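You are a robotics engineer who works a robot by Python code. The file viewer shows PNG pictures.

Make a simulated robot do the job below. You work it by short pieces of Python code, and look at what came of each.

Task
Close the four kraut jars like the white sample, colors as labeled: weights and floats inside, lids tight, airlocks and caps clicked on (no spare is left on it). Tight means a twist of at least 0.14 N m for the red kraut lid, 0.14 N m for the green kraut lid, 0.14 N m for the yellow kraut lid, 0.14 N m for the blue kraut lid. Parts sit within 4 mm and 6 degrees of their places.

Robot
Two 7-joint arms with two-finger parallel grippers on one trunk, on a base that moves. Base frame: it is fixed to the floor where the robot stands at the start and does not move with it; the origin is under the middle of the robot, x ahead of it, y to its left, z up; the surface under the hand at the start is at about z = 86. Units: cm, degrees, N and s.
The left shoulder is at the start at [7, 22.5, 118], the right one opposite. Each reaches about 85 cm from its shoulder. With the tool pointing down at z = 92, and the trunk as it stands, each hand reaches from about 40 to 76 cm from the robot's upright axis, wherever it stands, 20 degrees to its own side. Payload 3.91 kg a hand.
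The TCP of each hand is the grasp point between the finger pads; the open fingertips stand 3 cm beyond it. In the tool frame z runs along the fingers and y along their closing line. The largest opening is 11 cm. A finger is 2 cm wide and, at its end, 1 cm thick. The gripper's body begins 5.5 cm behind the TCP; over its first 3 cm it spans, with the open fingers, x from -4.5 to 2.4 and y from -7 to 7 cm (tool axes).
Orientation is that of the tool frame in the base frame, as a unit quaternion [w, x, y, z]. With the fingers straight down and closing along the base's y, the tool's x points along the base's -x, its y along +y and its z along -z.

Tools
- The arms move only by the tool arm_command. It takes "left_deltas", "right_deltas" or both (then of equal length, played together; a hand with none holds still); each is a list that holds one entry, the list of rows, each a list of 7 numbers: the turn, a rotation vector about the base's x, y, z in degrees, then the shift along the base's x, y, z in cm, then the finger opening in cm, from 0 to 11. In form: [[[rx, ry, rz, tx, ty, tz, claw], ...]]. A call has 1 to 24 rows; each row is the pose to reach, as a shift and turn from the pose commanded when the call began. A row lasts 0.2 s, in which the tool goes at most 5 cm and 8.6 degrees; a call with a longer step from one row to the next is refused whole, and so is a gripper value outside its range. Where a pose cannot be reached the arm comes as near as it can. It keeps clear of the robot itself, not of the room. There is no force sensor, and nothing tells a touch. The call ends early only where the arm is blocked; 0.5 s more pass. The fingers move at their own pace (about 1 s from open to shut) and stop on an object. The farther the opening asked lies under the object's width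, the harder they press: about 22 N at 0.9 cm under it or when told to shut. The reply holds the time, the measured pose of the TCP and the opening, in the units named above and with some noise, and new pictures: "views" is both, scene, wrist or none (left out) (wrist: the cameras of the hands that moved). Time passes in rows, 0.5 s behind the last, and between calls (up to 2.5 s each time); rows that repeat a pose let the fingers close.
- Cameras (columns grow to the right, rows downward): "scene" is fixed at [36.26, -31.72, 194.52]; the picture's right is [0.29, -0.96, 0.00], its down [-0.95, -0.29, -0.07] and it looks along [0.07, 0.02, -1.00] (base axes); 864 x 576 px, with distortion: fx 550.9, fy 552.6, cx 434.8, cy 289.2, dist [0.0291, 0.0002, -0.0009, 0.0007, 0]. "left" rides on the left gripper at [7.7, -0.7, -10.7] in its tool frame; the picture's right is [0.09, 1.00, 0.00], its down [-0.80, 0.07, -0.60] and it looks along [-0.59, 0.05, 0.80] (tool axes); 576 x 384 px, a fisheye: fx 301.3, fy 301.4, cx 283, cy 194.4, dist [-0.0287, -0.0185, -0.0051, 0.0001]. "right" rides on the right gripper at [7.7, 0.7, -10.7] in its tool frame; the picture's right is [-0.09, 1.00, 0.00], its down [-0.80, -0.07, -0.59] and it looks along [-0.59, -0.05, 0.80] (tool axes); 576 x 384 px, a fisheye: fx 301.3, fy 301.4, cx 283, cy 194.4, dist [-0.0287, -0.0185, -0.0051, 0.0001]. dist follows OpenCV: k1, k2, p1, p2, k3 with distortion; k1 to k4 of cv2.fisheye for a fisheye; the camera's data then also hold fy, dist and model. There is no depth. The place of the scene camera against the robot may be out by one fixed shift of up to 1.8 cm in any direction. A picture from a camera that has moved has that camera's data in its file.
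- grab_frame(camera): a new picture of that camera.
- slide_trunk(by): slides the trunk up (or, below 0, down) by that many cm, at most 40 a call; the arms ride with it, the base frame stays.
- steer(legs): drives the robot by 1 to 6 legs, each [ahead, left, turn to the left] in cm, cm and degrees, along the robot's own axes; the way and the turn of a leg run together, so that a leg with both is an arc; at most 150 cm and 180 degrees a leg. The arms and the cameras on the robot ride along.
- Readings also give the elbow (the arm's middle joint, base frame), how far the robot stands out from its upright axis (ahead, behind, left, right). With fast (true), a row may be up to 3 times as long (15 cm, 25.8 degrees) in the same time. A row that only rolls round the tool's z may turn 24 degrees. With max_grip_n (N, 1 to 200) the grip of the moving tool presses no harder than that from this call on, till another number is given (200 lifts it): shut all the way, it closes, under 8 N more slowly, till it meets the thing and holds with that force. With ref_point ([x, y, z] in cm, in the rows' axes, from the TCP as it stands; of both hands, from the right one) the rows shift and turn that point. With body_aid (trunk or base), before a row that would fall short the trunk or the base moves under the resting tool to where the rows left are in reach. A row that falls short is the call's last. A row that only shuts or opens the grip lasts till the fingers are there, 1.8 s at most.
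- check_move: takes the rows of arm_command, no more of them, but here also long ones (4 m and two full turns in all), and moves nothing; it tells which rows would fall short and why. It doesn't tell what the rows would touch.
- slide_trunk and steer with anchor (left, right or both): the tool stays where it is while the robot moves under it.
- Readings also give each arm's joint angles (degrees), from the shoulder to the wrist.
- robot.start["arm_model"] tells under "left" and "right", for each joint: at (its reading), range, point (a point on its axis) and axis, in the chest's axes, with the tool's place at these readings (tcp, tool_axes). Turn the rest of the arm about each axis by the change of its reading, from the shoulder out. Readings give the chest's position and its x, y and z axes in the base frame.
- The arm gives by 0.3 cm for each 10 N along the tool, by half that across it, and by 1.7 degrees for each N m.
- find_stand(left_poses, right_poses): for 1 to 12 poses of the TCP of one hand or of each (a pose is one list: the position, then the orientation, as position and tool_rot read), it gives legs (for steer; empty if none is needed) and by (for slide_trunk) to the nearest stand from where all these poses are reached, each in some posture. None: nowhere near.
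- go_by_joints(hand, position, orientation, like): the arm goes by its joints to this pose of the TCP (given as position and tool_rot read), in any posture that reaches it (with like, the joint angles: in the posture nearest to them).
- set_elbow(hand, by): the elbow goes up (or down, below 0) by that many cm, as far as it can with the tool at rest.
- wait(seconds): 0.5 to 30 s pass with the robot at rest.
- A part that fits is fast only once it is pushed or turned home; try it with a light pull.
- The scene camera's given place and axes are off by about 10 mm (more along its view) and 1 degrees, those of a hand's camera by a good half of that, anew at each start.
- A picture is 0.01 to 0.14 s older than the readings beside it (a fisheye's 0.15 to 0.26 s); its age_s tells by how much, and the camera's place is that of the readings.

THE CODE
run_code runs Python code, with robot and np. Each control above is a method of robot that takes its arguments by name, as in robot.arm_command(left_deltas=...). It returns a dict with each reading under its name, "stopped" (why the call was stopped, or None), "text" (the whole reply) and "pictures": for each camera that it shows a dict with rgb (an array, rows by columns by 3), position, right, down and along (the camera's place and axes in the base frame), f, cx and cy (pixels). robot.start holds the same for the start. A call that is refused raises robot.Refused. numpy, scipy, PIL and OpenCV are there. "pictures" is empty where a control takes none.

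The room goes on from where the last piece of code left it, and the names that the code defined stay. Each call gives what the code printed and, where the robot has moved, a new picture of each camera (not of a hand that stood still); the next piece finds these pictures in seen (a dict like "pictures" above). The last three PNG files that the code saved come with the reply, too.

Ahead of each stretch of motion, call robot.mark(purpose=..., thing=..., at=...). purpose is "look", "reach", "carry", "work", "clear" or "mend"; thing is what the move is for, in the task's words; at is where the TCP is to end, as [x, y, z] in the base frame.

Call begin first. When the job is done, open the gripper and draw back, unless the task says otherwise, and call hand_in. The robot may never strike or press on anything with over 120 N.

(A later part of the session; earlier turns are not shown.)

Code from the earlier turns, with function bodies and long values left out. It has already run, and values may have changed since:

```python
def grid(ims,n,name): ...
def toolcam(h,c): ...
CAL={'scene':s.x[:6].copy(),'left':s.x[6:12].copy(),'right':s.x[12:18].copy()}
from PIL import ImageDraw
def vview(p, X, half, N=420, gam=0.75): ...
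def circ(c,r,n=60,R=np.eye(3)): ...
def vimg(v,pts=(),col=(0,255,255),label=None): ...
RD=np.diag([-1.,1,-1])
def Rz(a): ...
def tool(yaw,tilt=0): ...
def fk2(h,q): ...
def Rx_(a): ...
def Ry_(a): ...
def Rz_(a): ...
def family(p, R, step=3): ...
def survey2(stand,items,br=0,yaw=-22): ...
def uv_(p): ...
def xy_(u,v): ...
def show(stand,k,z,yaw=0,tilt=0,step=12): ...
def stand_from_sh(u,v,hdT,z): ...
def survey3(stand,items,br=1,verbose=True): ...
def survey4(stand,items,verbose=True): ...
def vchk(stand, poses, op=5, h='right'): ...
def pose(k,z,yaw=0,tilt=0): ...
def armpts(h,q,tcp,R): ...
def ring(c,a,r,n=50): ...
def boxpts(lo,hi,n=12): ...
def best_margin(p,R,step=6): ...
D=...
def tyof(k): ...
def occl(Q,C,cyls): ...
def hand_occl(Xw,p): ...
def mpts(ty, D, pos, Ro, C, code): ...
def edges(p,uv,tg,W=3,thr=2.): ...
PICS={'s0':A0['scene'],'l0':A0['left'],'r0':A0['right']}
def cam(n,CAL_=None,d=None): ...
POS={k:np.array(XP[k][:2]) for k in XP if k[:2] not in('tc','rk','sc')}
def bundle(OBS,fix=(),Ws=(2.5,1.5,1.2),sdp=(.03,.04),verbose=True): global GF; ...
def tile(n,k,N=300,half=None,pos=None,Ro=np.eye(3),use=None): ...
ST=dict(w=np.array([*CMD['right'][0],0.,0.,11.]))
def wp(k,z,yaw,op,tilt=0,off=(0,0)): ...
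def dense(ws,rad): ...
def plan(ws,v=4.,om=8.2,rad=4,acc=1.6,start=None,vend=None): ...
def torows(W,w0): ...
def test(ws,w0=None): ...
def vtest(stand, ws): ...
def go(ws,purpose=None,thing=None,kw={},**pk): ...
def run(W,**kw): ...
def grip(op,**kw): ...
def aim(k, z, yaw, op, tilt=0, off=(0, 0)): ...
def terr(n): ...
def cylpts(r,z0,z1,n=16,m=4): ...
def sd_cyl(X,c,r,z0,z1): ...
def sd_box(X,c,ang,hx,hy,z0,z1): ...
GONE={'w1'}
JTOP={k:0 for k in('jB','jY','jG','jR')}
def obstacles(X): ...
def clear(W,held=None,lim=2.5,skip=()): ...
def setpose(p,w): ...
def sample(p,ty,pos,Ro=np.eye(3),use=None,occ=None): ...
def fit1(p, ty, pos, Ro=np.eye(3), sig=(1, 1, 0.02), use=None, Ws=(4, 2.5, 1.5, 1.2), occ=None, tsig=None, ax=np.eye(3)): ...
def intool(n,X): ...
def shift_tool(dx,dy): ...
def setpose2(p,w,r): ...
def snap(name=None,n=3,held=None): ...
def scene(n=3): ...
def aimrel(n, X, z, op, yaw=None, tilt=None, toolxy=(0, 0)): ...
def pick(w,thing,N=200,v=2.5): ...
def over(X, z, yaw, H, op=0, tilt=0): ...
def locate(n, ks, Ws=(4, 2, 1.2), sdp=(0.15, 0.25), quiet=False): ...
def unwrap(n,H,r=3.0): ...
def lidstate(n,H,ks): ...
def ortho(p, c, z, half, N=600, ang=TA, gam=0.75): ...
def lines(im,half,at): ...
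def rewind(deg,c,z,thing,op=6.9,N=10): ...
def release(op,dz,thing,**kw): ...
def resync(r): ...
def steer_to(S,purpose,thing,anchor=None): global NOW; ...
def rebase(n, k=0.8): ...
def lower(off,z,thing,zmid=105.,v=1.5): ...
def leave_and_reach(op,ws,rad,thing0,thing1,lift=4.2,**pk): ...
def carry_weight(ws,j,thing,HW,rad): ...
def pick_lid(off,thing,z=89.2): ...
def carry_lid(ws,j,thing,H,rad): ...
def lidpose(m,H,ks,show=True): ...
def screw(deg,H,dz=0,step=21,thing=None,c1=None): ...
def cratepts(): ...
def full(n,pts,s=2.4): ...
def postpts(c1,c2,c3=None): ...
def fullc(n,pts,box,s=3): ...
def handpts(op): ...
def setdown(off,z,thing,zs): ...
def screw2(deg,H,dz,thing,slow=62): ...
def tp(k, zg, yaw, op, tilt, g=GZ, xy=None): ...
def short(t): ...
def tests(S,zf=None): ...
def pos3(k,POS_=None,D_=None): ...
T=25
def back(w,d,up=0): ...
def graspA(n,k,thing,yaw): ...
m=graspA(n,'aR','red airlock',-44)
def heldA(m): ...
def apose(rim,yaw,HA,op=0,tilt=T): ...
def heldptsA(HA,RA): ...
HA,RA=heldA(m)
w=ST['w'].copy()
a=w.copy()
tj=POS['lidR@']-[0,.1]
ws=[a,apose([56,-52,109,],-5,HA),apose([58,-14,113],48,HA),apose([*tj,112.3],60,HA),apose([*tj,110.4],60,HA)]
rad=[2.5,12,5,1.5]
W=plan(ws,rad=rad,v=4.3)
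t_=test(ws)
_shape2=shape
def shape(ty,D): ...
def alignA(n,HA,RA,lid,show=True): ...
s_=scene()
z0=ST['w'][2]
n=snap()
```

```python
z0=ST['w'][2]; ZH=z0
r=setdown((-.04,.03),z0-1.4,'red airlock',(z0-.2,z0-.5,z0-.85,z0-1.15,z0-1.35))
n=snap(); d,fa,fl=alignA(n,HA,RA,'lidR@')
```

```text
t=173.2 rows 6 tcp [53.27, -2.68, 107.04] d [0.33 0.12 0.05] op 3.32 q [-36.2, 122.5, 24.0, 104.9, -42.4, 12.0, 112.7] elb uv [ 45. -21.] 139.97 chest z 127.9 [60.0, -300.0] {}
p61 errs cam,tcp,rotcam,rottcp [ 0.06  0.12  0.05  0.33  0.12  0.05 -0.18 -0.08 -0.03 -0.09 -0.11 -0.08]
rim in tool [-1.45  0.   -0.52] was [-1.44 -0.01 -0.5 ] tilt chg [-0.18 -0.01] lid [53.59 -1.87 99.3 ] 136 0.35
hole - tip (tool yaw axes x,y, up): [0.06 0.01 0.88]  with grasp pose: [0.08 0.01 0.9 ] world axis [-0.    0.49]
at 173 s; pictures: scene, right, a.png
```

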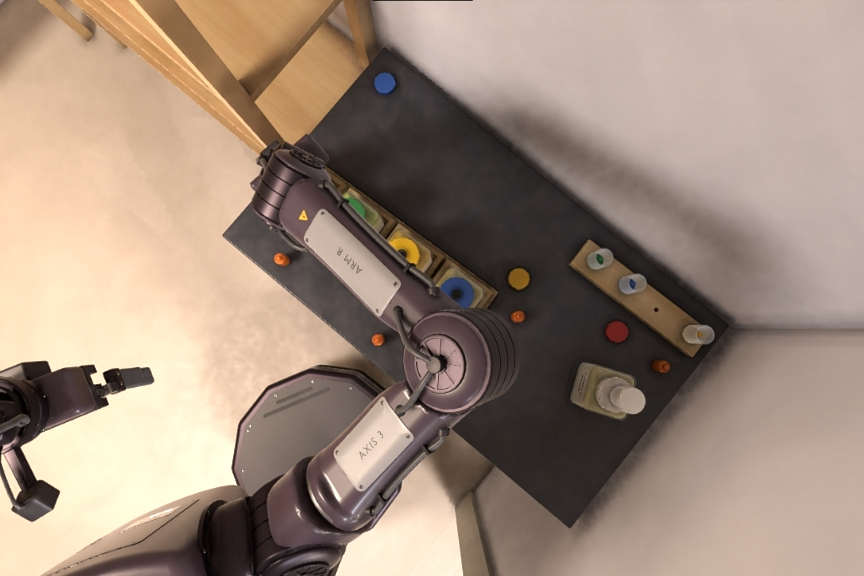

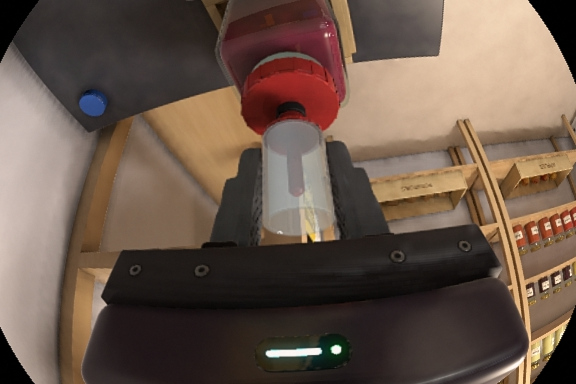

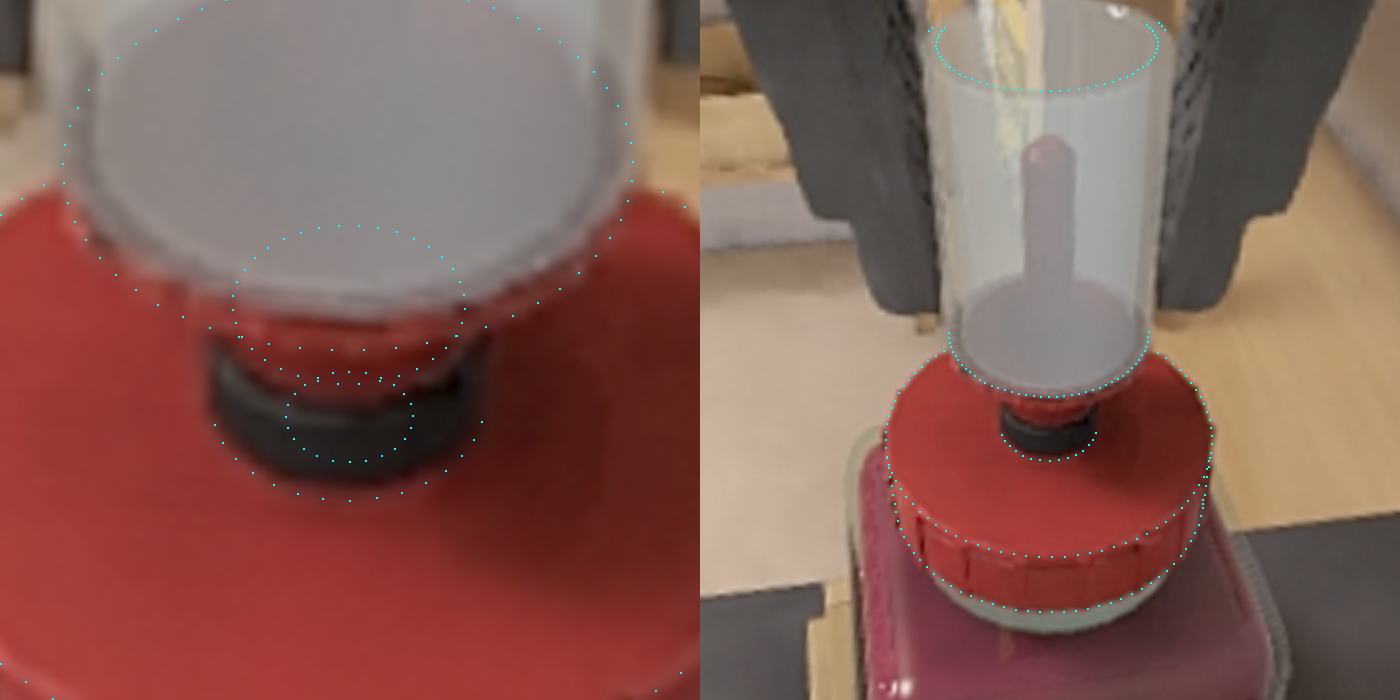

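```python
def press(dz,thing,fr=(.3,.6,.85,1,1)):
    w=ST['w'].copy(); W=[w+[0,0,-dz*x,0,0,0] for x in fr]
    robot.mark(purpose='work',thing=thing,at=[round(float(x),1) for x in W[-1][:3]]); return run(W)
r=press(.8,'red airlock')
n=snap()
def alignA2(n,HA,RA,lid):
    p=cam(n); t,R=p['tool']; fa=fit1(p,'a',t+R@HA,R@RA,sig=(.1,.1,.3),tsig=1.,Ws=(4,2,1.2))
    return alignA(n,intool(n,fa['pos']),R.T@fa['R'],lid)
d,fa,fl=alignA2(n,HA,RA,'lidR@')
```

```text
t=174.3 rows 5 tcp [53.08, -2.56, 106.89] d [0.14 0.24 0.7 ] op 3.32 q [-36.7, 122.7, 24.1, 104.6, -42.0, 11.9, 112.7] elb uv [ 45. -20.] 140.18 chest z 127.94 [60.0, -300.0] {}
p62 errs cam,tcp,rotcam,rottcp [ 0.16  0.22  0.82  0.14  0.24  0.7  -0.08 -0.27 -0.12 -0.01 -0.19 -0.18]
rim in tool [-1.37  0.02 -0.54] was [-1.38  0.02 -0.53] tilt chg [ 0.05 -0.08] lid [53.51 -1.89 99.25] 137 0.41
hole - tip (tool yaw axes x,y, up): [0.29 0.05 1.06]  with grasp pose: [0.29 0.05 1.07] world axis [-1.22 -0.47]
at 174 s; pictures: scene, a.png
```

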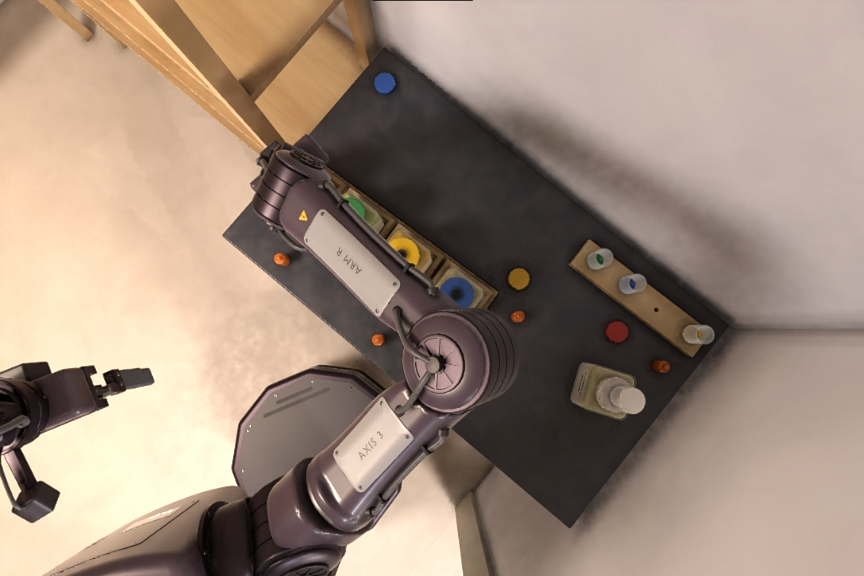

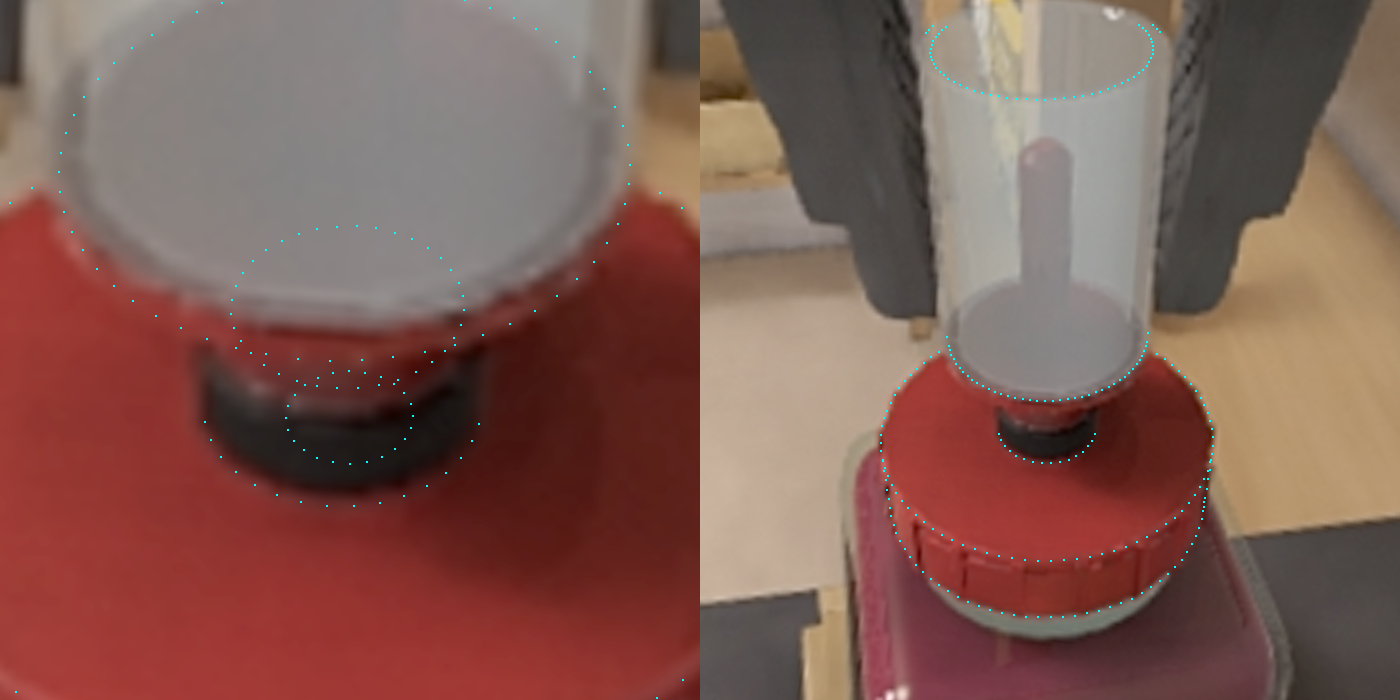

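```python
def tview(n,Xt,half,N=600,gam=.75):
    p=cam(n); t,R=p['tool']; q=toolcam('right',CAL['right']); q['rgb']=p['rgb']
    Rw=tool(0,PICS[n]['w'][4]); q['position']=Rw@q['position']
    for k in('right','down','along'): q[k]=Rw@q[k]
    return vview(q,Rw@np.array(Xt),half,N,gam)
def hgrid(im,step=30):
    d=ImageDraw.Draw(im)
    for y in range(0,im.size[1],step):
        for x in range(0,im.size[0],6): d.point((x,y),fill=(0,255,255))
    return im
Xt=HA+RA@[0,0,-6.6]
grid([hgrid(vimg(tview(k,Xt,2.4,480),label=k)) for k in('p57','p60','p61','p62')]+[hgrid(vimg(tview(k,Xt-RA@[0,0,-1.5],6,480),label=k)) for k in('p57','p60','p61','p62')],4,'a.png')
```

```text
at 174 s; pictures: a.png
```

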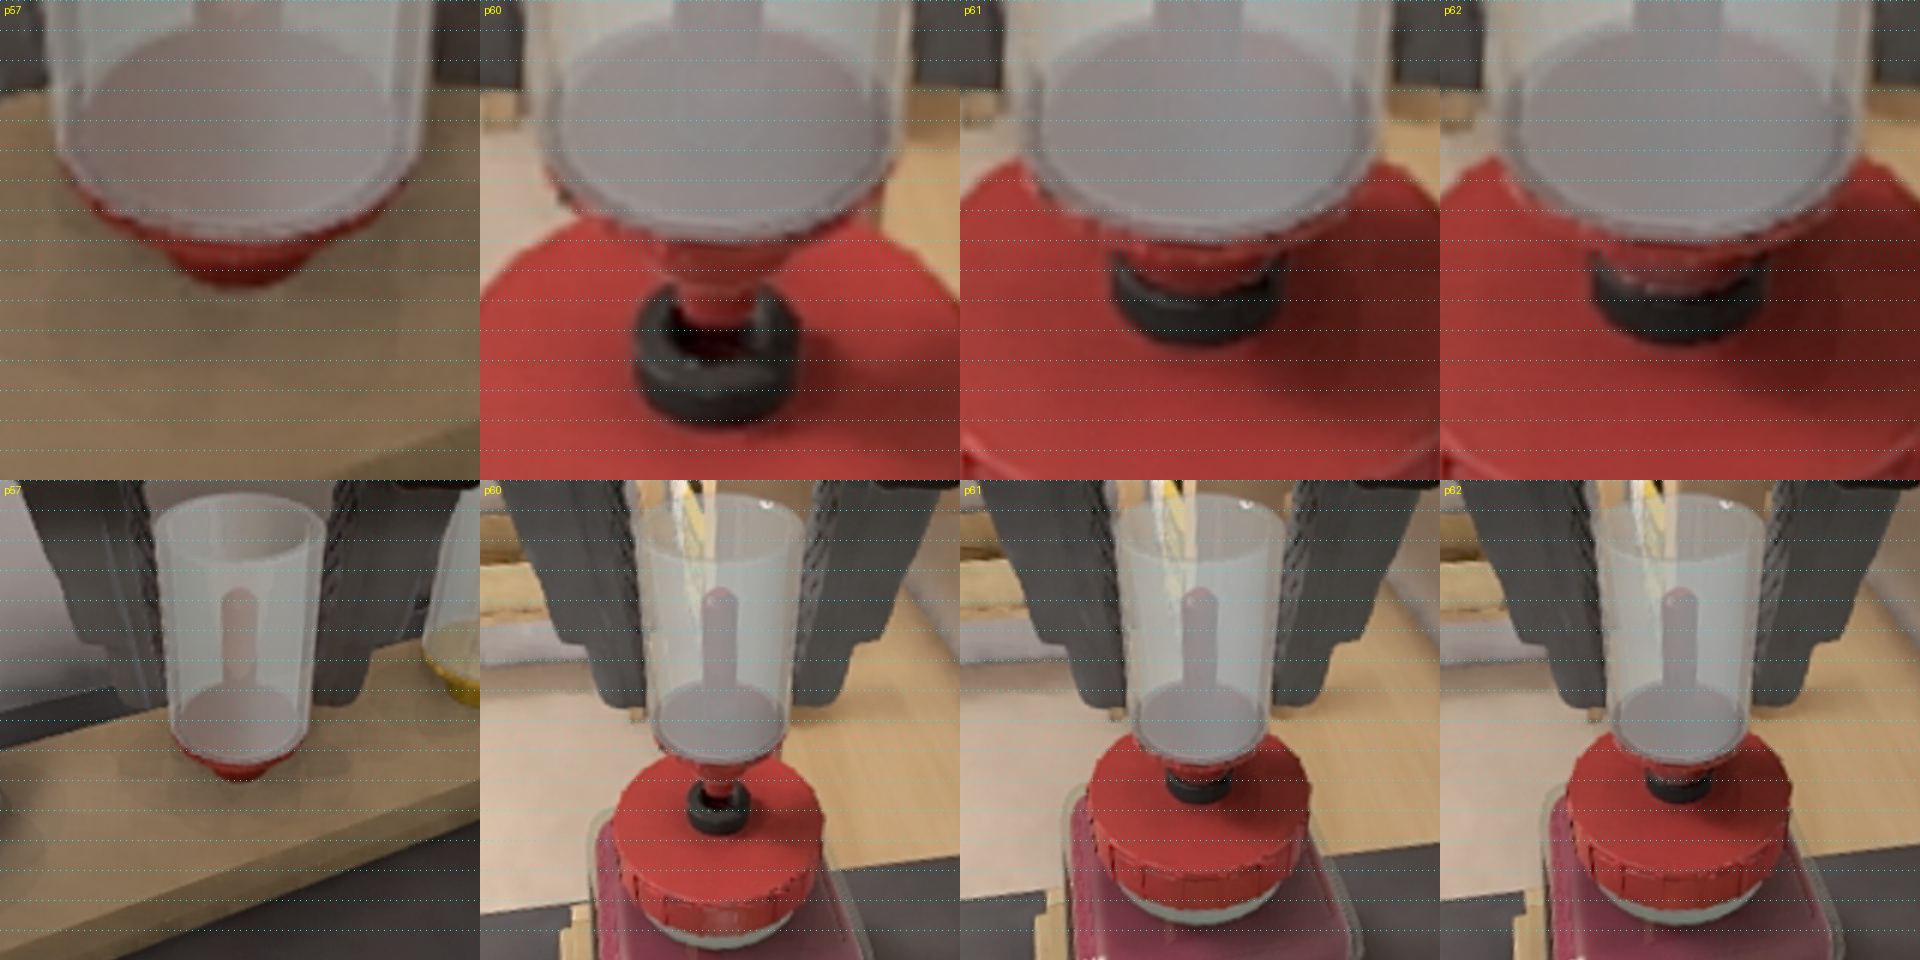

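```python
from PIL import Image
Image.fromarray(robot.grab_frame(camera='scene')['pictures']['scene']['rgb']).resize((1728,1152)).save('a.png')
Image.fromarray(robot.grab_frame(camera='right')['pictures']['right']['rgb']).resize((1152,768)).save('b.png')
```

```text
at 174 s; pictures: a.png, b.png
```

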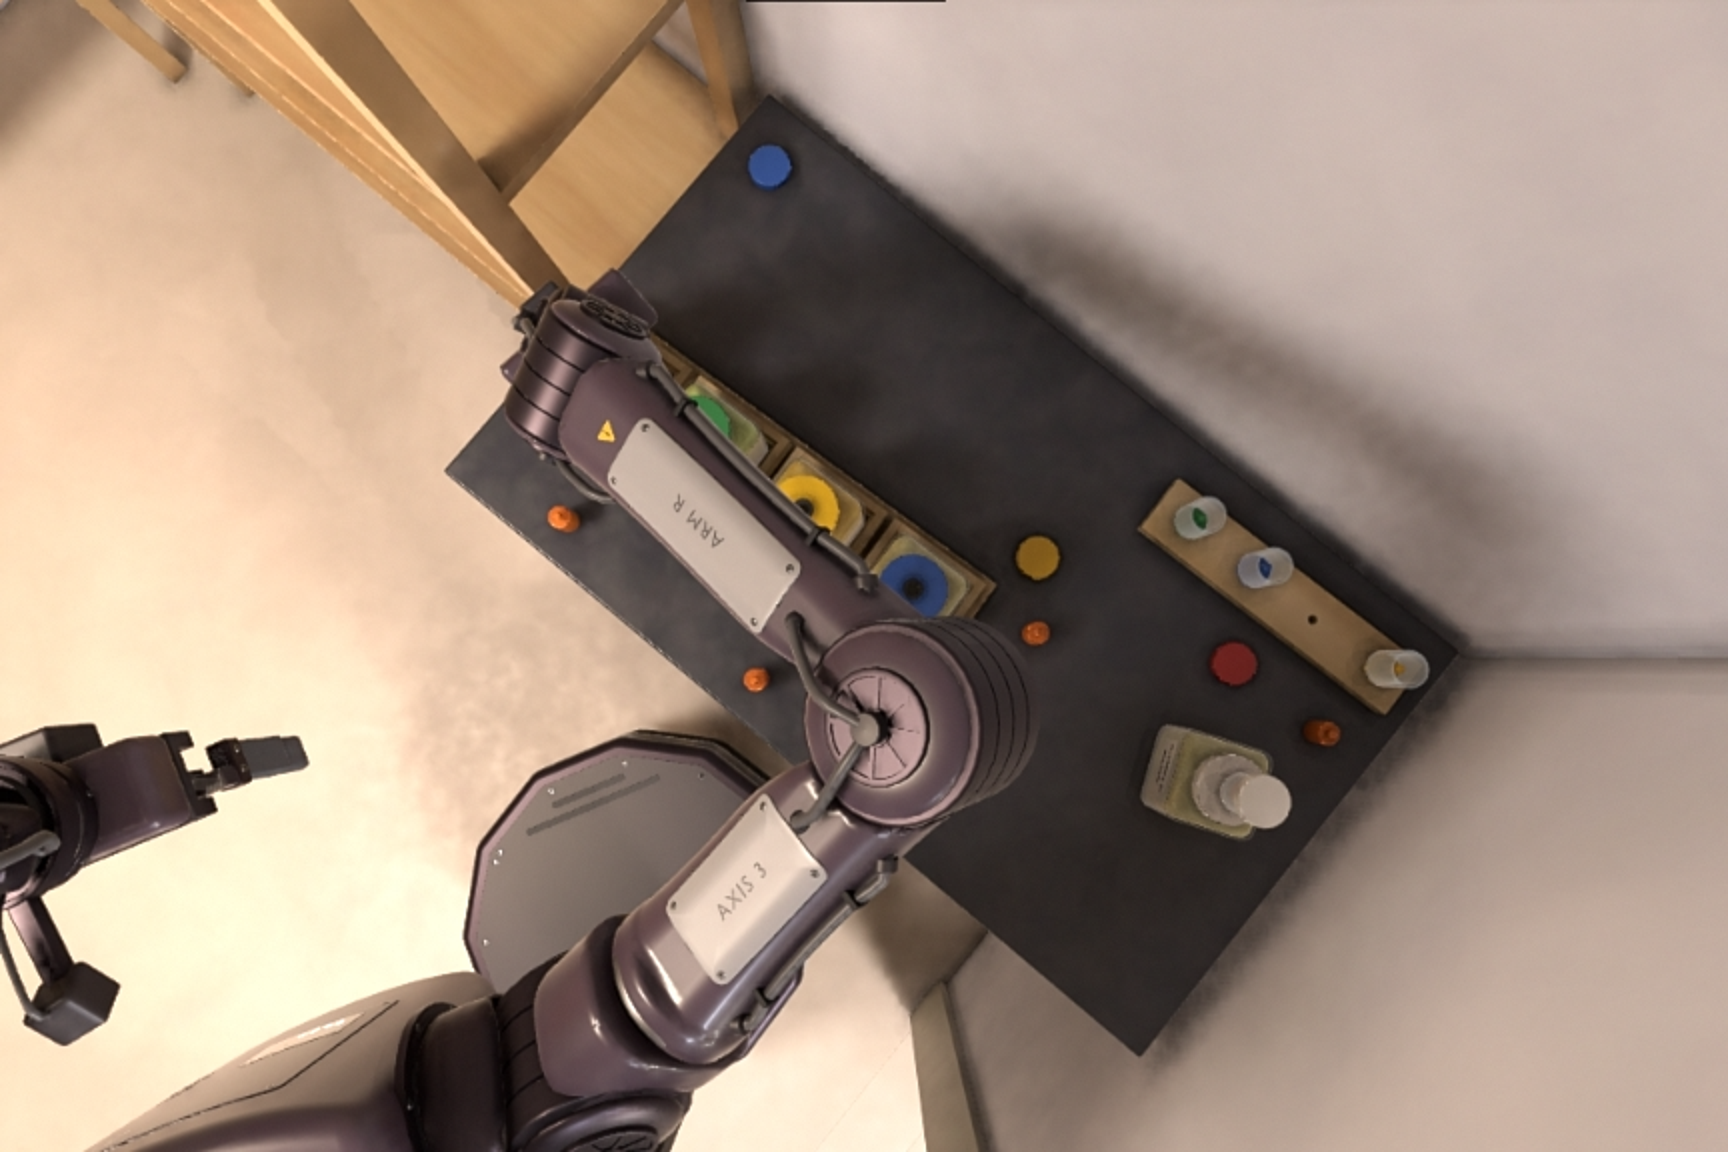

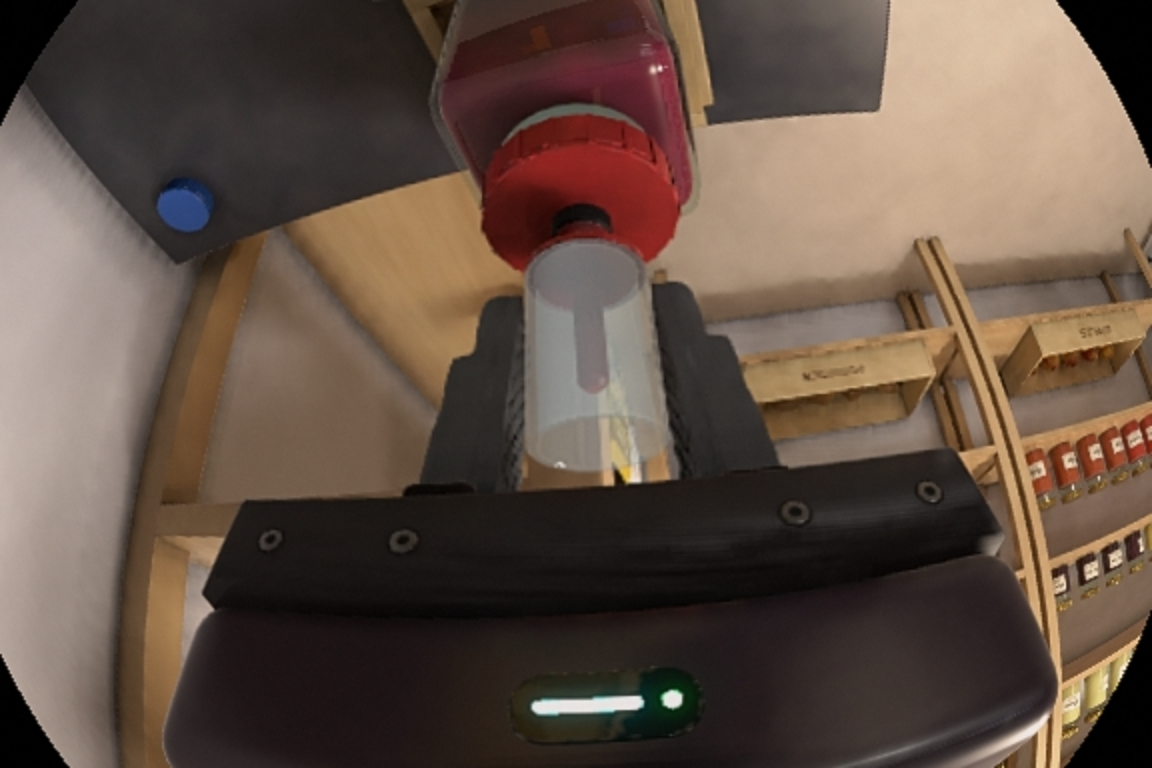

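```python
def pull(zfree,dz,thing,N=2):
    w=ST['w'].copy(); a=w.copy(); a[2]=zfree; b=a.copy(); b[2]+=dz
    robot.mark(purpose='work',thing=thing,at=[round(float(x),1) for x in b[:3]])
    run([(w+a)/2,a])
    return run([a+(b-a)*x for x in (.2,.6,1)],max_grip_n=N)
pull(106.97,.7,'red airlock',2)
n=snap(); 
_=alignA2(n,HA+RA@[0,0,-.7],RA,'lidR@'); print(HA)
```

```text
t=174.9 rows 2 tcp [53.08, -2.56, 106.9] d [ 0.14  0.24 -0.07] op 3.32 q [-36.3, 122.4, 24.0, 104.9, -42.3, 11.8, 112.7] elb uv [ 45. -21.] 139.98 chest z 127.85 [60.0, -300.0] {}
t=175.9 rows 3 tcp [53.1, -2.76, 107.54] d [ 0.16  0.04 -0.13] op 3.34 q [-35.7, 122.8, 24.2, 104.7, -43.3, 13.0, 112.9] elb uv [ 45. -21.] 140.61 chest z 127.87 [60.0, -300.0] {}
p63 errs cam,tcp,rotcam,rottcp [ 0.09 -0.05 -0.18  0.16  0.04 -0.13 -0.44  0.35 -0.11 -0.21  0.37 -0.16]
rim in tool [-1.22  0.04 -0.01] was [-1.22  0.02 -0.  ] tilt chg [-0.06 -0.11] lid [53.61 -1.83 99.45] 136 0.32
hole - tip (tool yaw axes x,y, up): [-0.03 -0.    1.07]  with grasp pose: [-0.02 -0.    1.08] world axis [-0.21  0.13]
[-1.44 -0.01 -0.5 ]
at 176 s; pictures: scene, right, a.png
```

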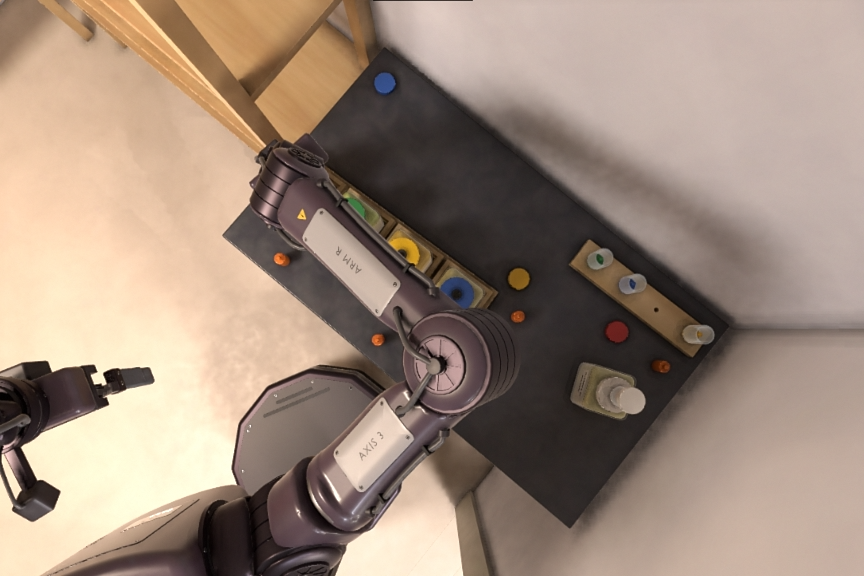

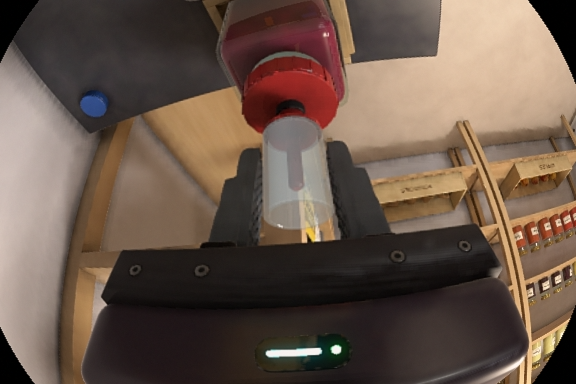

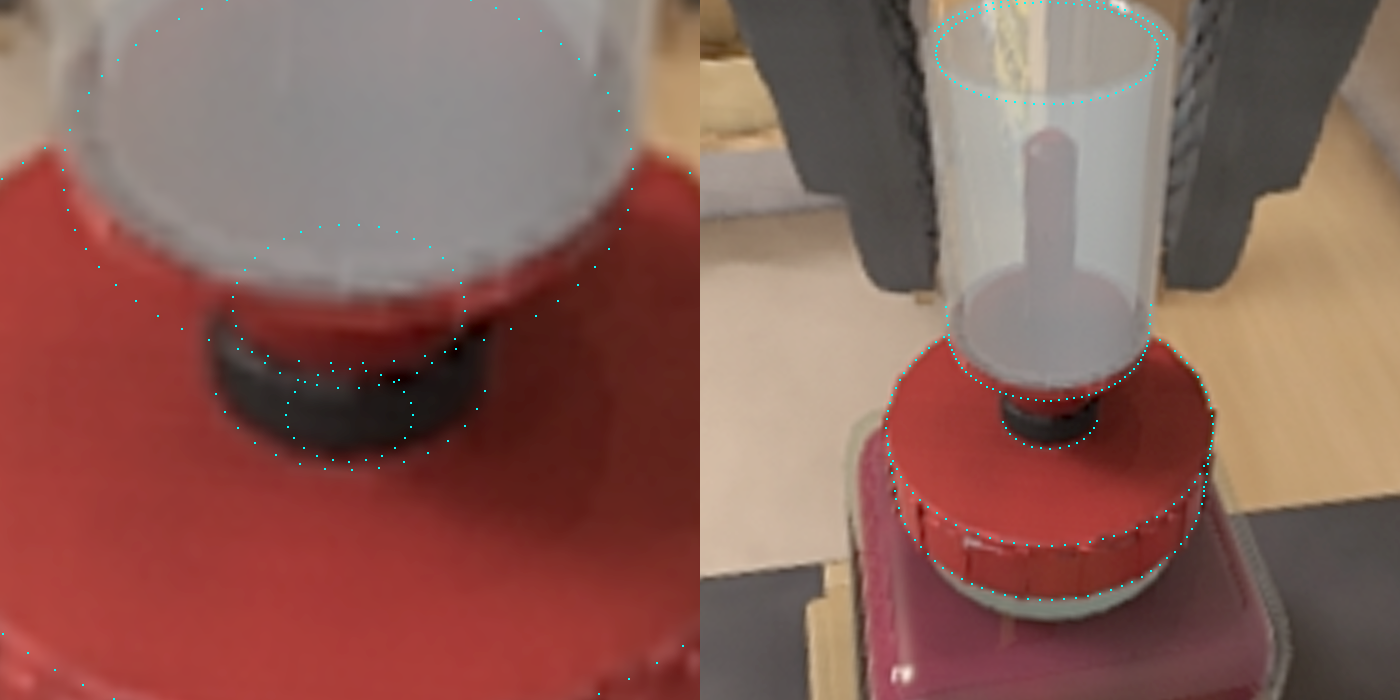

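```python
JTOP['jR']=2
p=cam('p63'); t,R=p['tool']; print(locate('p63',['lidR@']), POS['lidR@'])
POS['aR@']=POS['lidR@'].copy()
g=tp('aG',91.3,-30,4.7,T); h=back(g,6.5); print(g,h)
w=ST['w'].copy(); w[5]=4.7; a=w.copy(); a[2]+=5.5
mid=np.array([58.5,-40,109,-10,25,4.7])
for ws,rad in (([a,h],[2.5]),([a,back(g,11),h],[2.5,4])):
    W=plan(ws,rad=rad,start=w); clear(W); print(test(ws))
```

```text
p63 seen pose - cmd [ 0.06 -0.12 -0.2  -0.38  0.33 -0.12] sd [0.07 0.07 0.06 0.21 0.22 0.24]
[ 0.06 -0.12 -0.2  -0.38  0.33 -0.12] [53.56 -1.97]
[ 56.71 -58.04  93.11 -30.    25.     4.7 ] [ 54.33 -56.66  99.   -30.    25.     4.7 ]
rows 18 clearances {'finger-jR': (-0.2, 0.7)}
every row is in reach
rows 18 clearances {'finger-jR': (-0.2, 0.7)}
every row is in reach
at 176 s; pictures: scene
```

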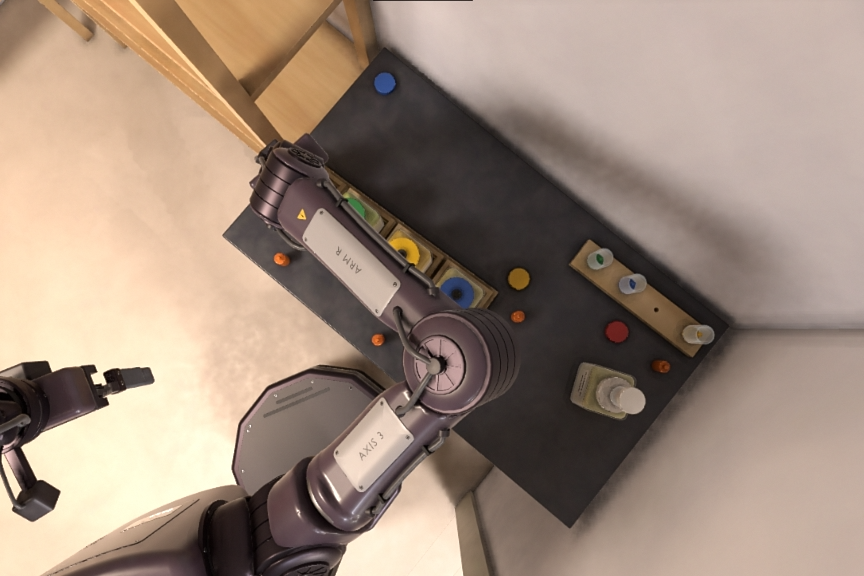

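```python
def clear(W,held=None,lim=2.5,skip=(),start=None,quiet=False):
    s=ST['w'] if start is None else start; op0=ST['op'] if start is None else start[5]
    W=np.vstack([s,W]); W=np.vstack([np.linspace(a,b,3,endpoint=False) for a,b in zip(W[:-1],W[1:])]+[W[-1:]]); best={}
    for i,w in enumerate(W):
        R=tool(w[3],w[4]); H={k:v@R.T+w[:3] for k,v in handpts(max(w[5],op0 if (held is not None or i<12) else 0)).items()}
        if held is not None: H['held']=held@R.T+w[:3]
        for part,X in H.items():
            for k,d in obstacles(X).items():
                if k in skip: continue
                if d.min()<best.get((part,k),(lim,))[0]: best[(part,k)]=(round(float(d.min()),1),round(i/3,1))
    if not quiet: print('rows',(len(W)-1)//3,'clearances',{f'{a}-{b}':v for (a,b),v in best.items()})
    return best
def gapalong(W,start,k,held=None):
    W=np.vstack([start,W]); out=[]
    for w in W:
        R=tool(w[3],w[4]); X=np.vstack([v@R.T+w[:3] for v in handpts(w[5] if held is None else ST['op']).values()]) if held is None else held@R.T+w[:3]
        out.append(round(float(obstacles(X)[k].min()),1))
    return out
a=w.copy(); a[2]+=6
ws=[a,h]; W=plan(ws,rad=[2.5],start=w); clear(W,start=w); print(gapalong(W,w,'jR'))
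```

```text
rows 18 clearances {'finger-jR': (0.5, 2.0)}
[0.5, 0.5, 0.5, 2.0, 2.3, 5.0, 8.5, 12.2, 14.7, 17.6, 20.9, 24.5, 28.0, 30.8, 33.6, 36.6, 39.7, 41.7, 42.4]
at 176 s; pictures: none, as the robot has not moved
```

```python
def leave(op,ws,rad,thing0,thing1,lift=6,r0=2.5,dry=False,**pk):
    w=ST['w'].copy(); w[5]=op; a=w.copy(); a[2]+=lift; ws=[a]+list(ws); rad=[r0]+list(rad)
    W=plan(ws,rad=rad,start=w,**pk); b=clear(W,start=w); t_=test(ws); print(t_)
    if dry or not t_.startswith('every') or any(v[0]<.25 for v in b.values()): return False
    robot.mark(purpose='clear',thing=thing0,at=[round(float(x),1) for x in w[:3]]); grip(op,max_grip_n=200)
    go(ws,'reach',thing1,rad=rad,**pk); return True
if leave(4.7,[h],[],'red airlock','green airlock',vend=.6):
    n=snap(); p=cam(n); f=fit1(p,'a',pos3('aG'),sig=(.5,.5,.05),Ws=(2.5,1.5,1.2)); print(f['pos'],POS['aG'],f['n'],f['med'],p['tool'][0]-ST['w'][:3])
    vimg(vview(p,f['pos']-[0,0,3.2],6,900),[f['X']]).save('a.png')
```

```text
rows 19 clearances {'finger-jR': (0.5, 2.0)}
every row is in reach
t=176.8 rows 1 tcp [53.01, -2.8, 107.46] d [ 0.07 -0.   -0.21] op 4.67 q [-35.4, 122.5, 24.1, 105.1, -43.3, 12.5, 112.9] elb uv [ 45. -21.] 140.35 chest z 127.87 [60.0, -300.0] {}
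t=181.5 rows 19 tcp [54.58, -56.7, 98.97] d [ 0.25 -0.04 -0.03] op 4.67 q [38.4, 119.4, -80.1, 89.2, -36.5, 3.4, 143.4] elb uv [ 38. -39.] 138.05 chest z 127.75 [40.0, -360.0] {}
p64 errs cam,tcp,rotcam,rottcp [ 0.17  0.1   0.    0.25 -0.04 -0.03  0.05  0.21  0.17 -0.    0.15  0.2 ]
[ 57.3  -58.54  94.3 ] [ 57.44 -58.46] 173 0.28016470092857104 [ 0.17  0.03 -0.01]
at 181 s; pictures: scene, right, a.png
```

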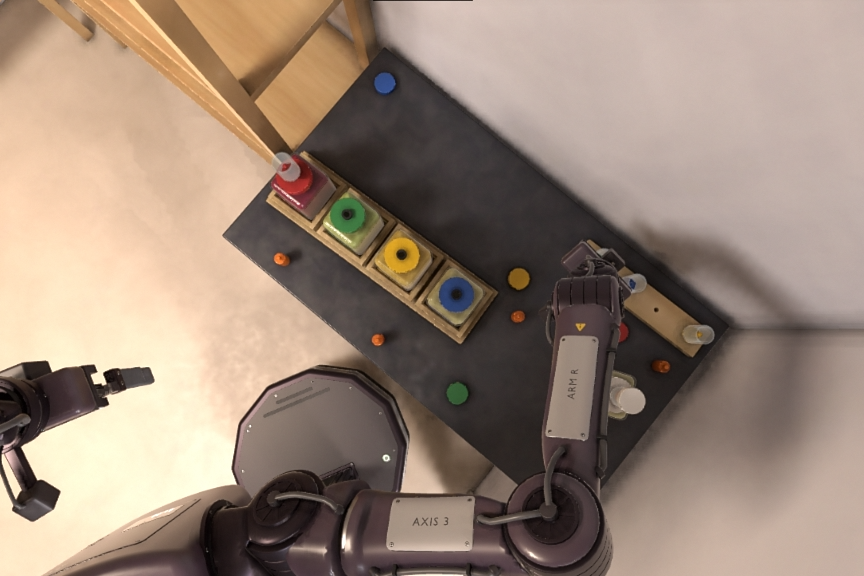

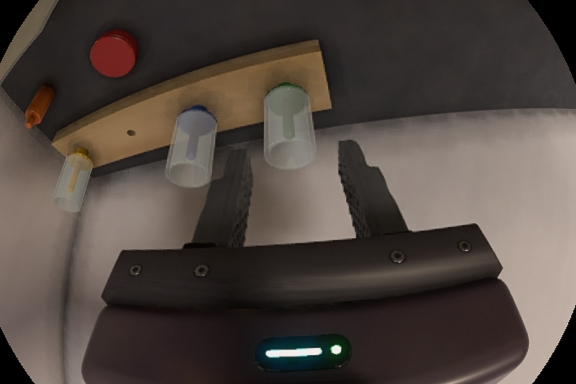

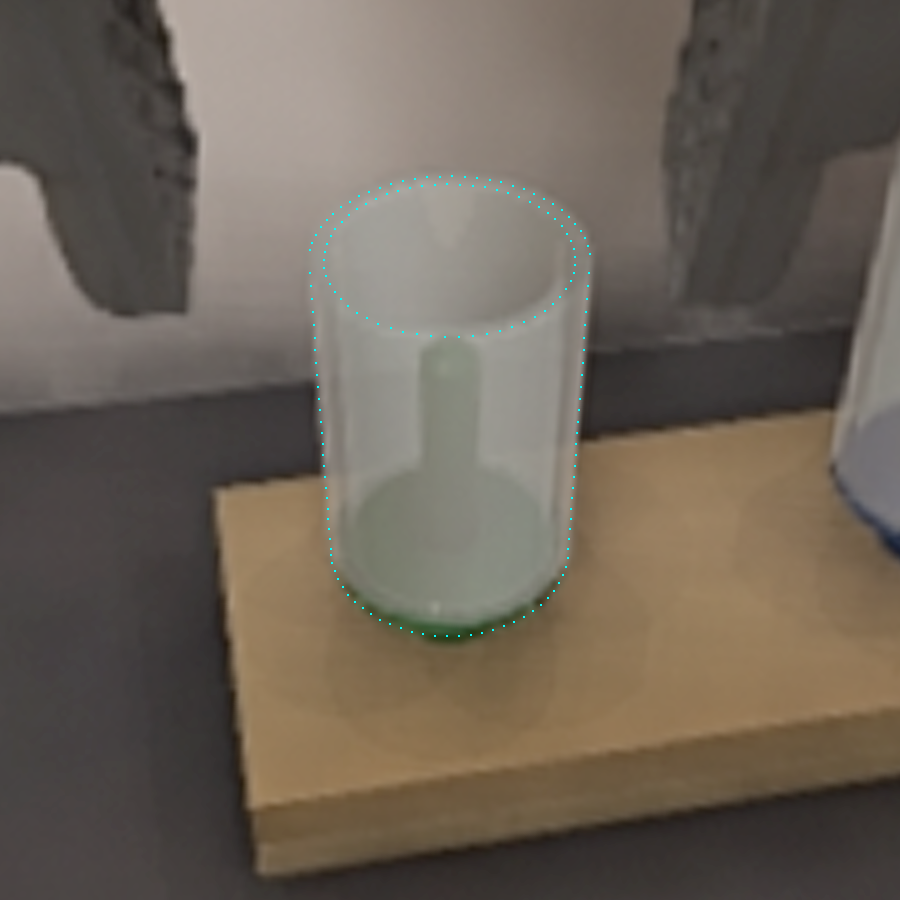

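```python
m=graspA(n,'aG','green airlock',-30); HA,RA=heldA(m); GONE.add('aG'); print(HA)
POS['aR@']
```

```text
fit [ 57.3  -58.54  94.3 ] [ 57.44 -58.46] err [ 0.17  0.03 -0.01]
t=183.8 rows 6 tcp [56.56, -58.12, 93.06] d [ 0.13  0.02 -0.07] op 3.28 q [37.7, 109.3, -85.4, 78.3, -30.8, 4.1, 142.6] elb uv [ 41. -37.] 134.01 chest z 127.75 [40.0, -360.0] {}
p65 errs cam,tcp,rotcam,rottcp [ 0.02  0.25  0.19  0.13  0.02 -0.07  0.04  0.38  0.21  0.06  0.36  0.19]
rim in tool [-1.46  0.14 -0.51] axis in tool [-0.43  0.02 -0.9 ] tilt [-0.54  1.03] [0.07 0.05 0.05 0.37 0.45] 90 0.33321769899149295
[-1.46  0.14 -0.51]
at 184 s; pictures: scene, right, a.png
```

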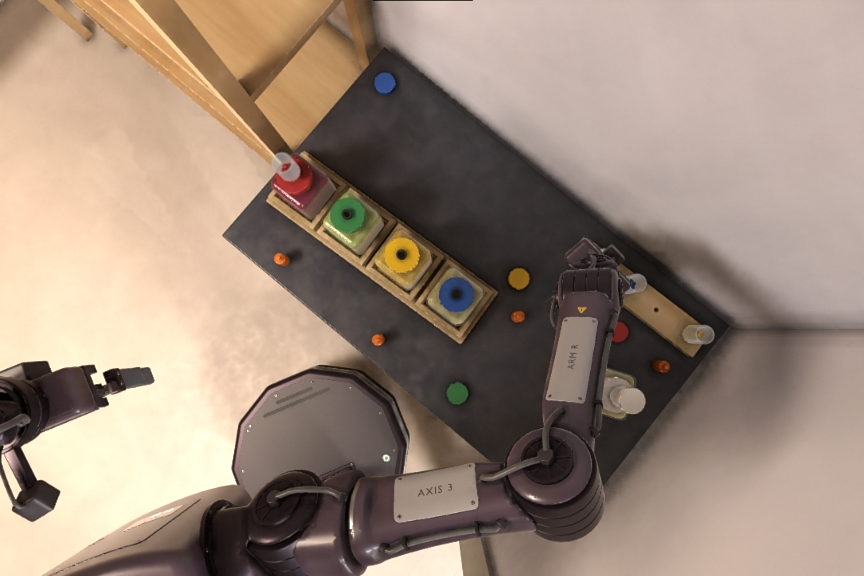

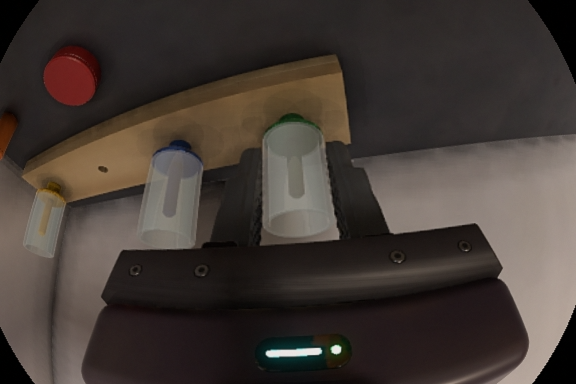

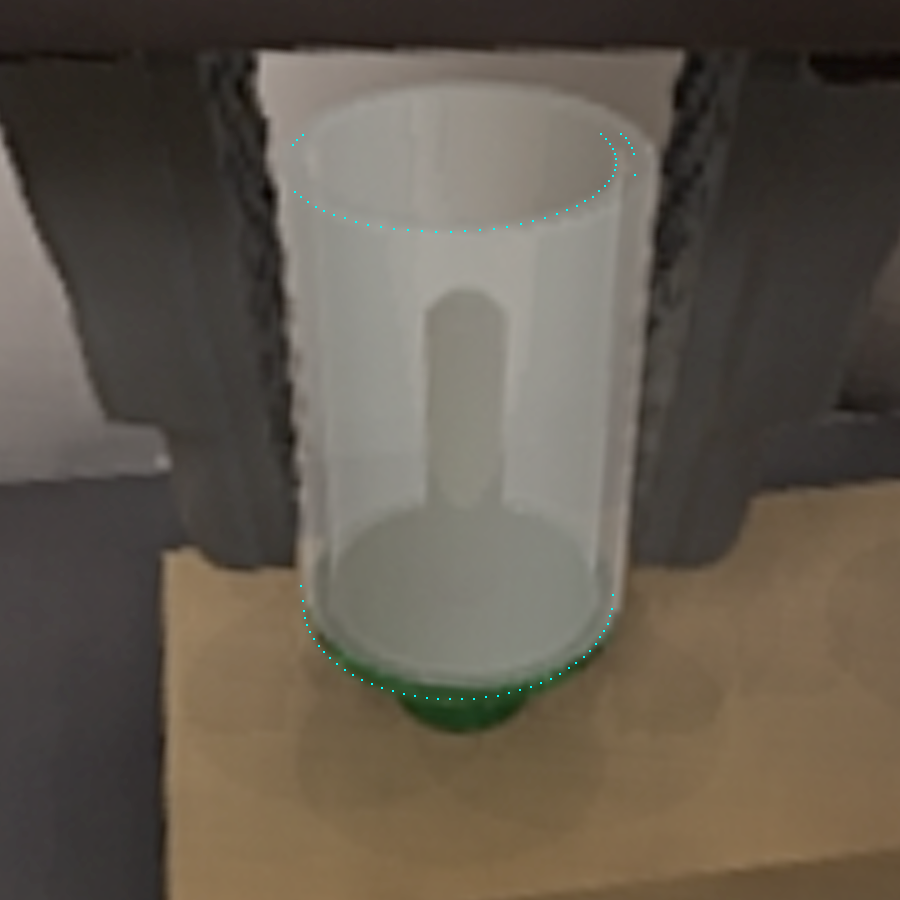

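```python
HA0,RA0=np.array([-1.44,-.01,-.5]),tool(0,T).T@np.eye(3)
def refitA(m,show=True):
    p=cam(m); t,R=p['tool']; best=None
    for dx in(-.12,0,.12):
        f=fit1(p,'a',t+R@(HA0+[dx,0,0]),sig=(.15,.15,.1),Ws=(2,1.2),tsig=1.)
        print(np.round(intool(m,f['pos']),2),np.round(f['x'][3:],2),f['n'],round(f['med'],3))
        if best is None or f['med']<best['med']: best=f
    PICS[m]['fa']=best
    if show: vimg(vview(p,best['pos']-[0,0,3.2],4.6,900),[best['X']]).save('a.png')
    return heldA(m)
HA,RA=refitA(m)
def carryA(lid,yaw,via=None,zr=110.4,up=9.,dry=False,thing=None):
    w=ST['w'].copy(); a=w.copy(); a[2]+=up
    e=apose([*(POS[lid]-[0,.1]),zr],yaw,HA); b=e.copy(); b[2]+=4
    ws=[a]+([] if via is None else via)+[b,e]; rad=[4]+[6]*(0 if via is None else len(via))+[3.2]
    W=plan(ws,rad=rad,vend=.4); H=heldptsA(HA,RA); c=clear(W,H); t_=test(ws); print(t_)
    for k in(lid.replace('lid','j')[:2],): print(k,gapalong(W,w,k,H))
    if dry or not t_.startswith('every'): return W
    go(ws,'carry',thing,rad=rad,vend=.4); return W
W=carryA('lidG@',40,dry=True); print(W)
```

```text
[-1.54  0.05 -0.48] [-1.24  0.22] 91 0.222
[-1.45  0.02 -0.49] [0.58 1.48] 99 0.31
[-1.36 -0.   -0.48] [-0.18 -0.22] 106 0.3
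rows 19 clearances {'finger-rack': (2.1, 0.0), 'finger-aB': (2.4, 0.0), 'held-table': (0.1, 0.0), 'held-rack': (-1.8, 0.0), 'held-jG': (0.6, 19.0)}
every row is in reach
jG [39.1, 39.1, 39.1, 38.9, 36.3, 32.5, 28.7, 25.0, 21.3, 17.8, 14.5, 11.5, 8.6, 6.4, 4.6, 4.3, 3.5, 2.0, 1.0, 0.6]
[[ 56.43 -58.14  94.04 -30.    25.     0.  ]
 [ 56.43 -58.14  96.42 -30.    25.     0.  ]
 [ 56.39 -57.86 100.06 -29.56  25.     0.  ]
 [ 55.96 -55.32 102.75 -25.55  25.     0.  ]
 [ 55.34 -51.66 103.76 -19.78  25.     0.  ]
 [ 54.72 -47.97 104.69 -13.97  25.     0.  ]
 [ 54.1  -44.29 105.61  -8.16  25.     0.  ]
 [ 53.48 -40.61 106.54  -2.35  25.     0.  ]
 [ 52.85 -36.92 107.47   3.46  25.     0.  ]
 [ 52.23 -33.24 108.4    9.27  25.     0.  ]
 [ 51.61 -29.55 109.33  15.08  25.     0.  ]
 [ 50.99 -25.87 110.25  20.89  25.     0.  ]
 [ 50.37 -22.21 111.18  26.65  25.     0.  ]
 [ 49.83 -18.99 111.99  31.72  25.     0.  ]
 [ 49.38 -16.34 112.63  35.91  25.     0.  ]
 [ 49.04 -14.33 112.15  39.07  25.     0.  ]
 [ 48.95 -13.77 110.71  39.95  25.     0.  ]
 [ 48.94 -13.74 109.72  40.    25.     0.  ]
 [ 48.94 -13.74 109.31  40.    25.     0.  ]]
at 184 s; pictures: scene, a.png
```

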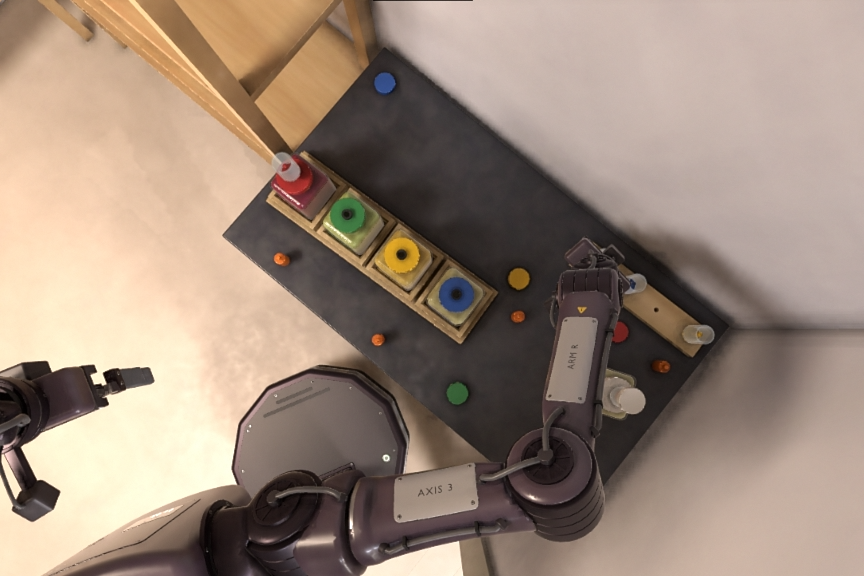

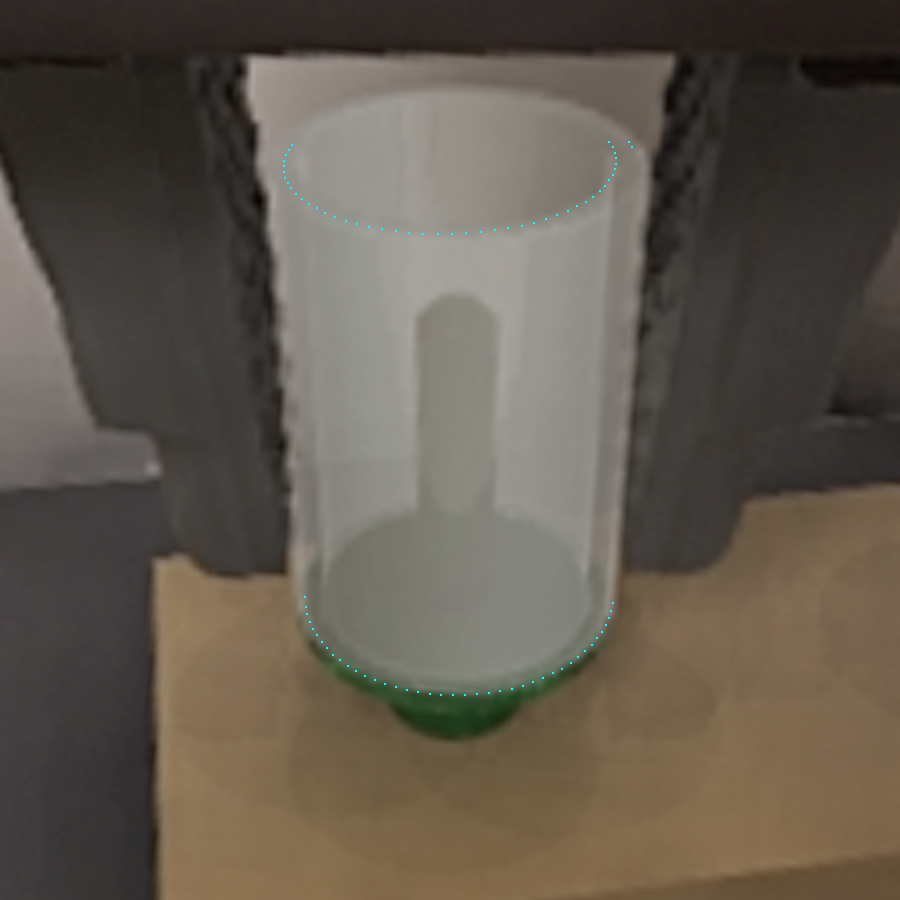

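```python
ks=[k for k in PICS if 'fa' in PICS[k]]; print(ks)
def apts(HA,RA):
    return np.vstack([circ([0,0,0],1.68,60),circ([0,0,0],1.5,50),circ([0,0,-5.05],1.68,60),circ([0,0,-6.5],.72,30)])@RA.T+HA
def tcmp(ns,Xt,half,Q,N=560):
    ims=[]
    for n_ in ns:
        v=tview(n_,Xt,half,N); Rw=tool(0,PICS[n_]['w'][4]); ims.append(vimg(v,[Q@Rw.T],label=n_))
    return ims
Q=apts(HA0,RA0)
grid(tcmp([ks[-2],'p61',m],HA0+RA0@[0,0,-3],4,Q,640),3,'a.png')
```

```text
['p57', 'p65']
at 184 s; pictures: a.png
```

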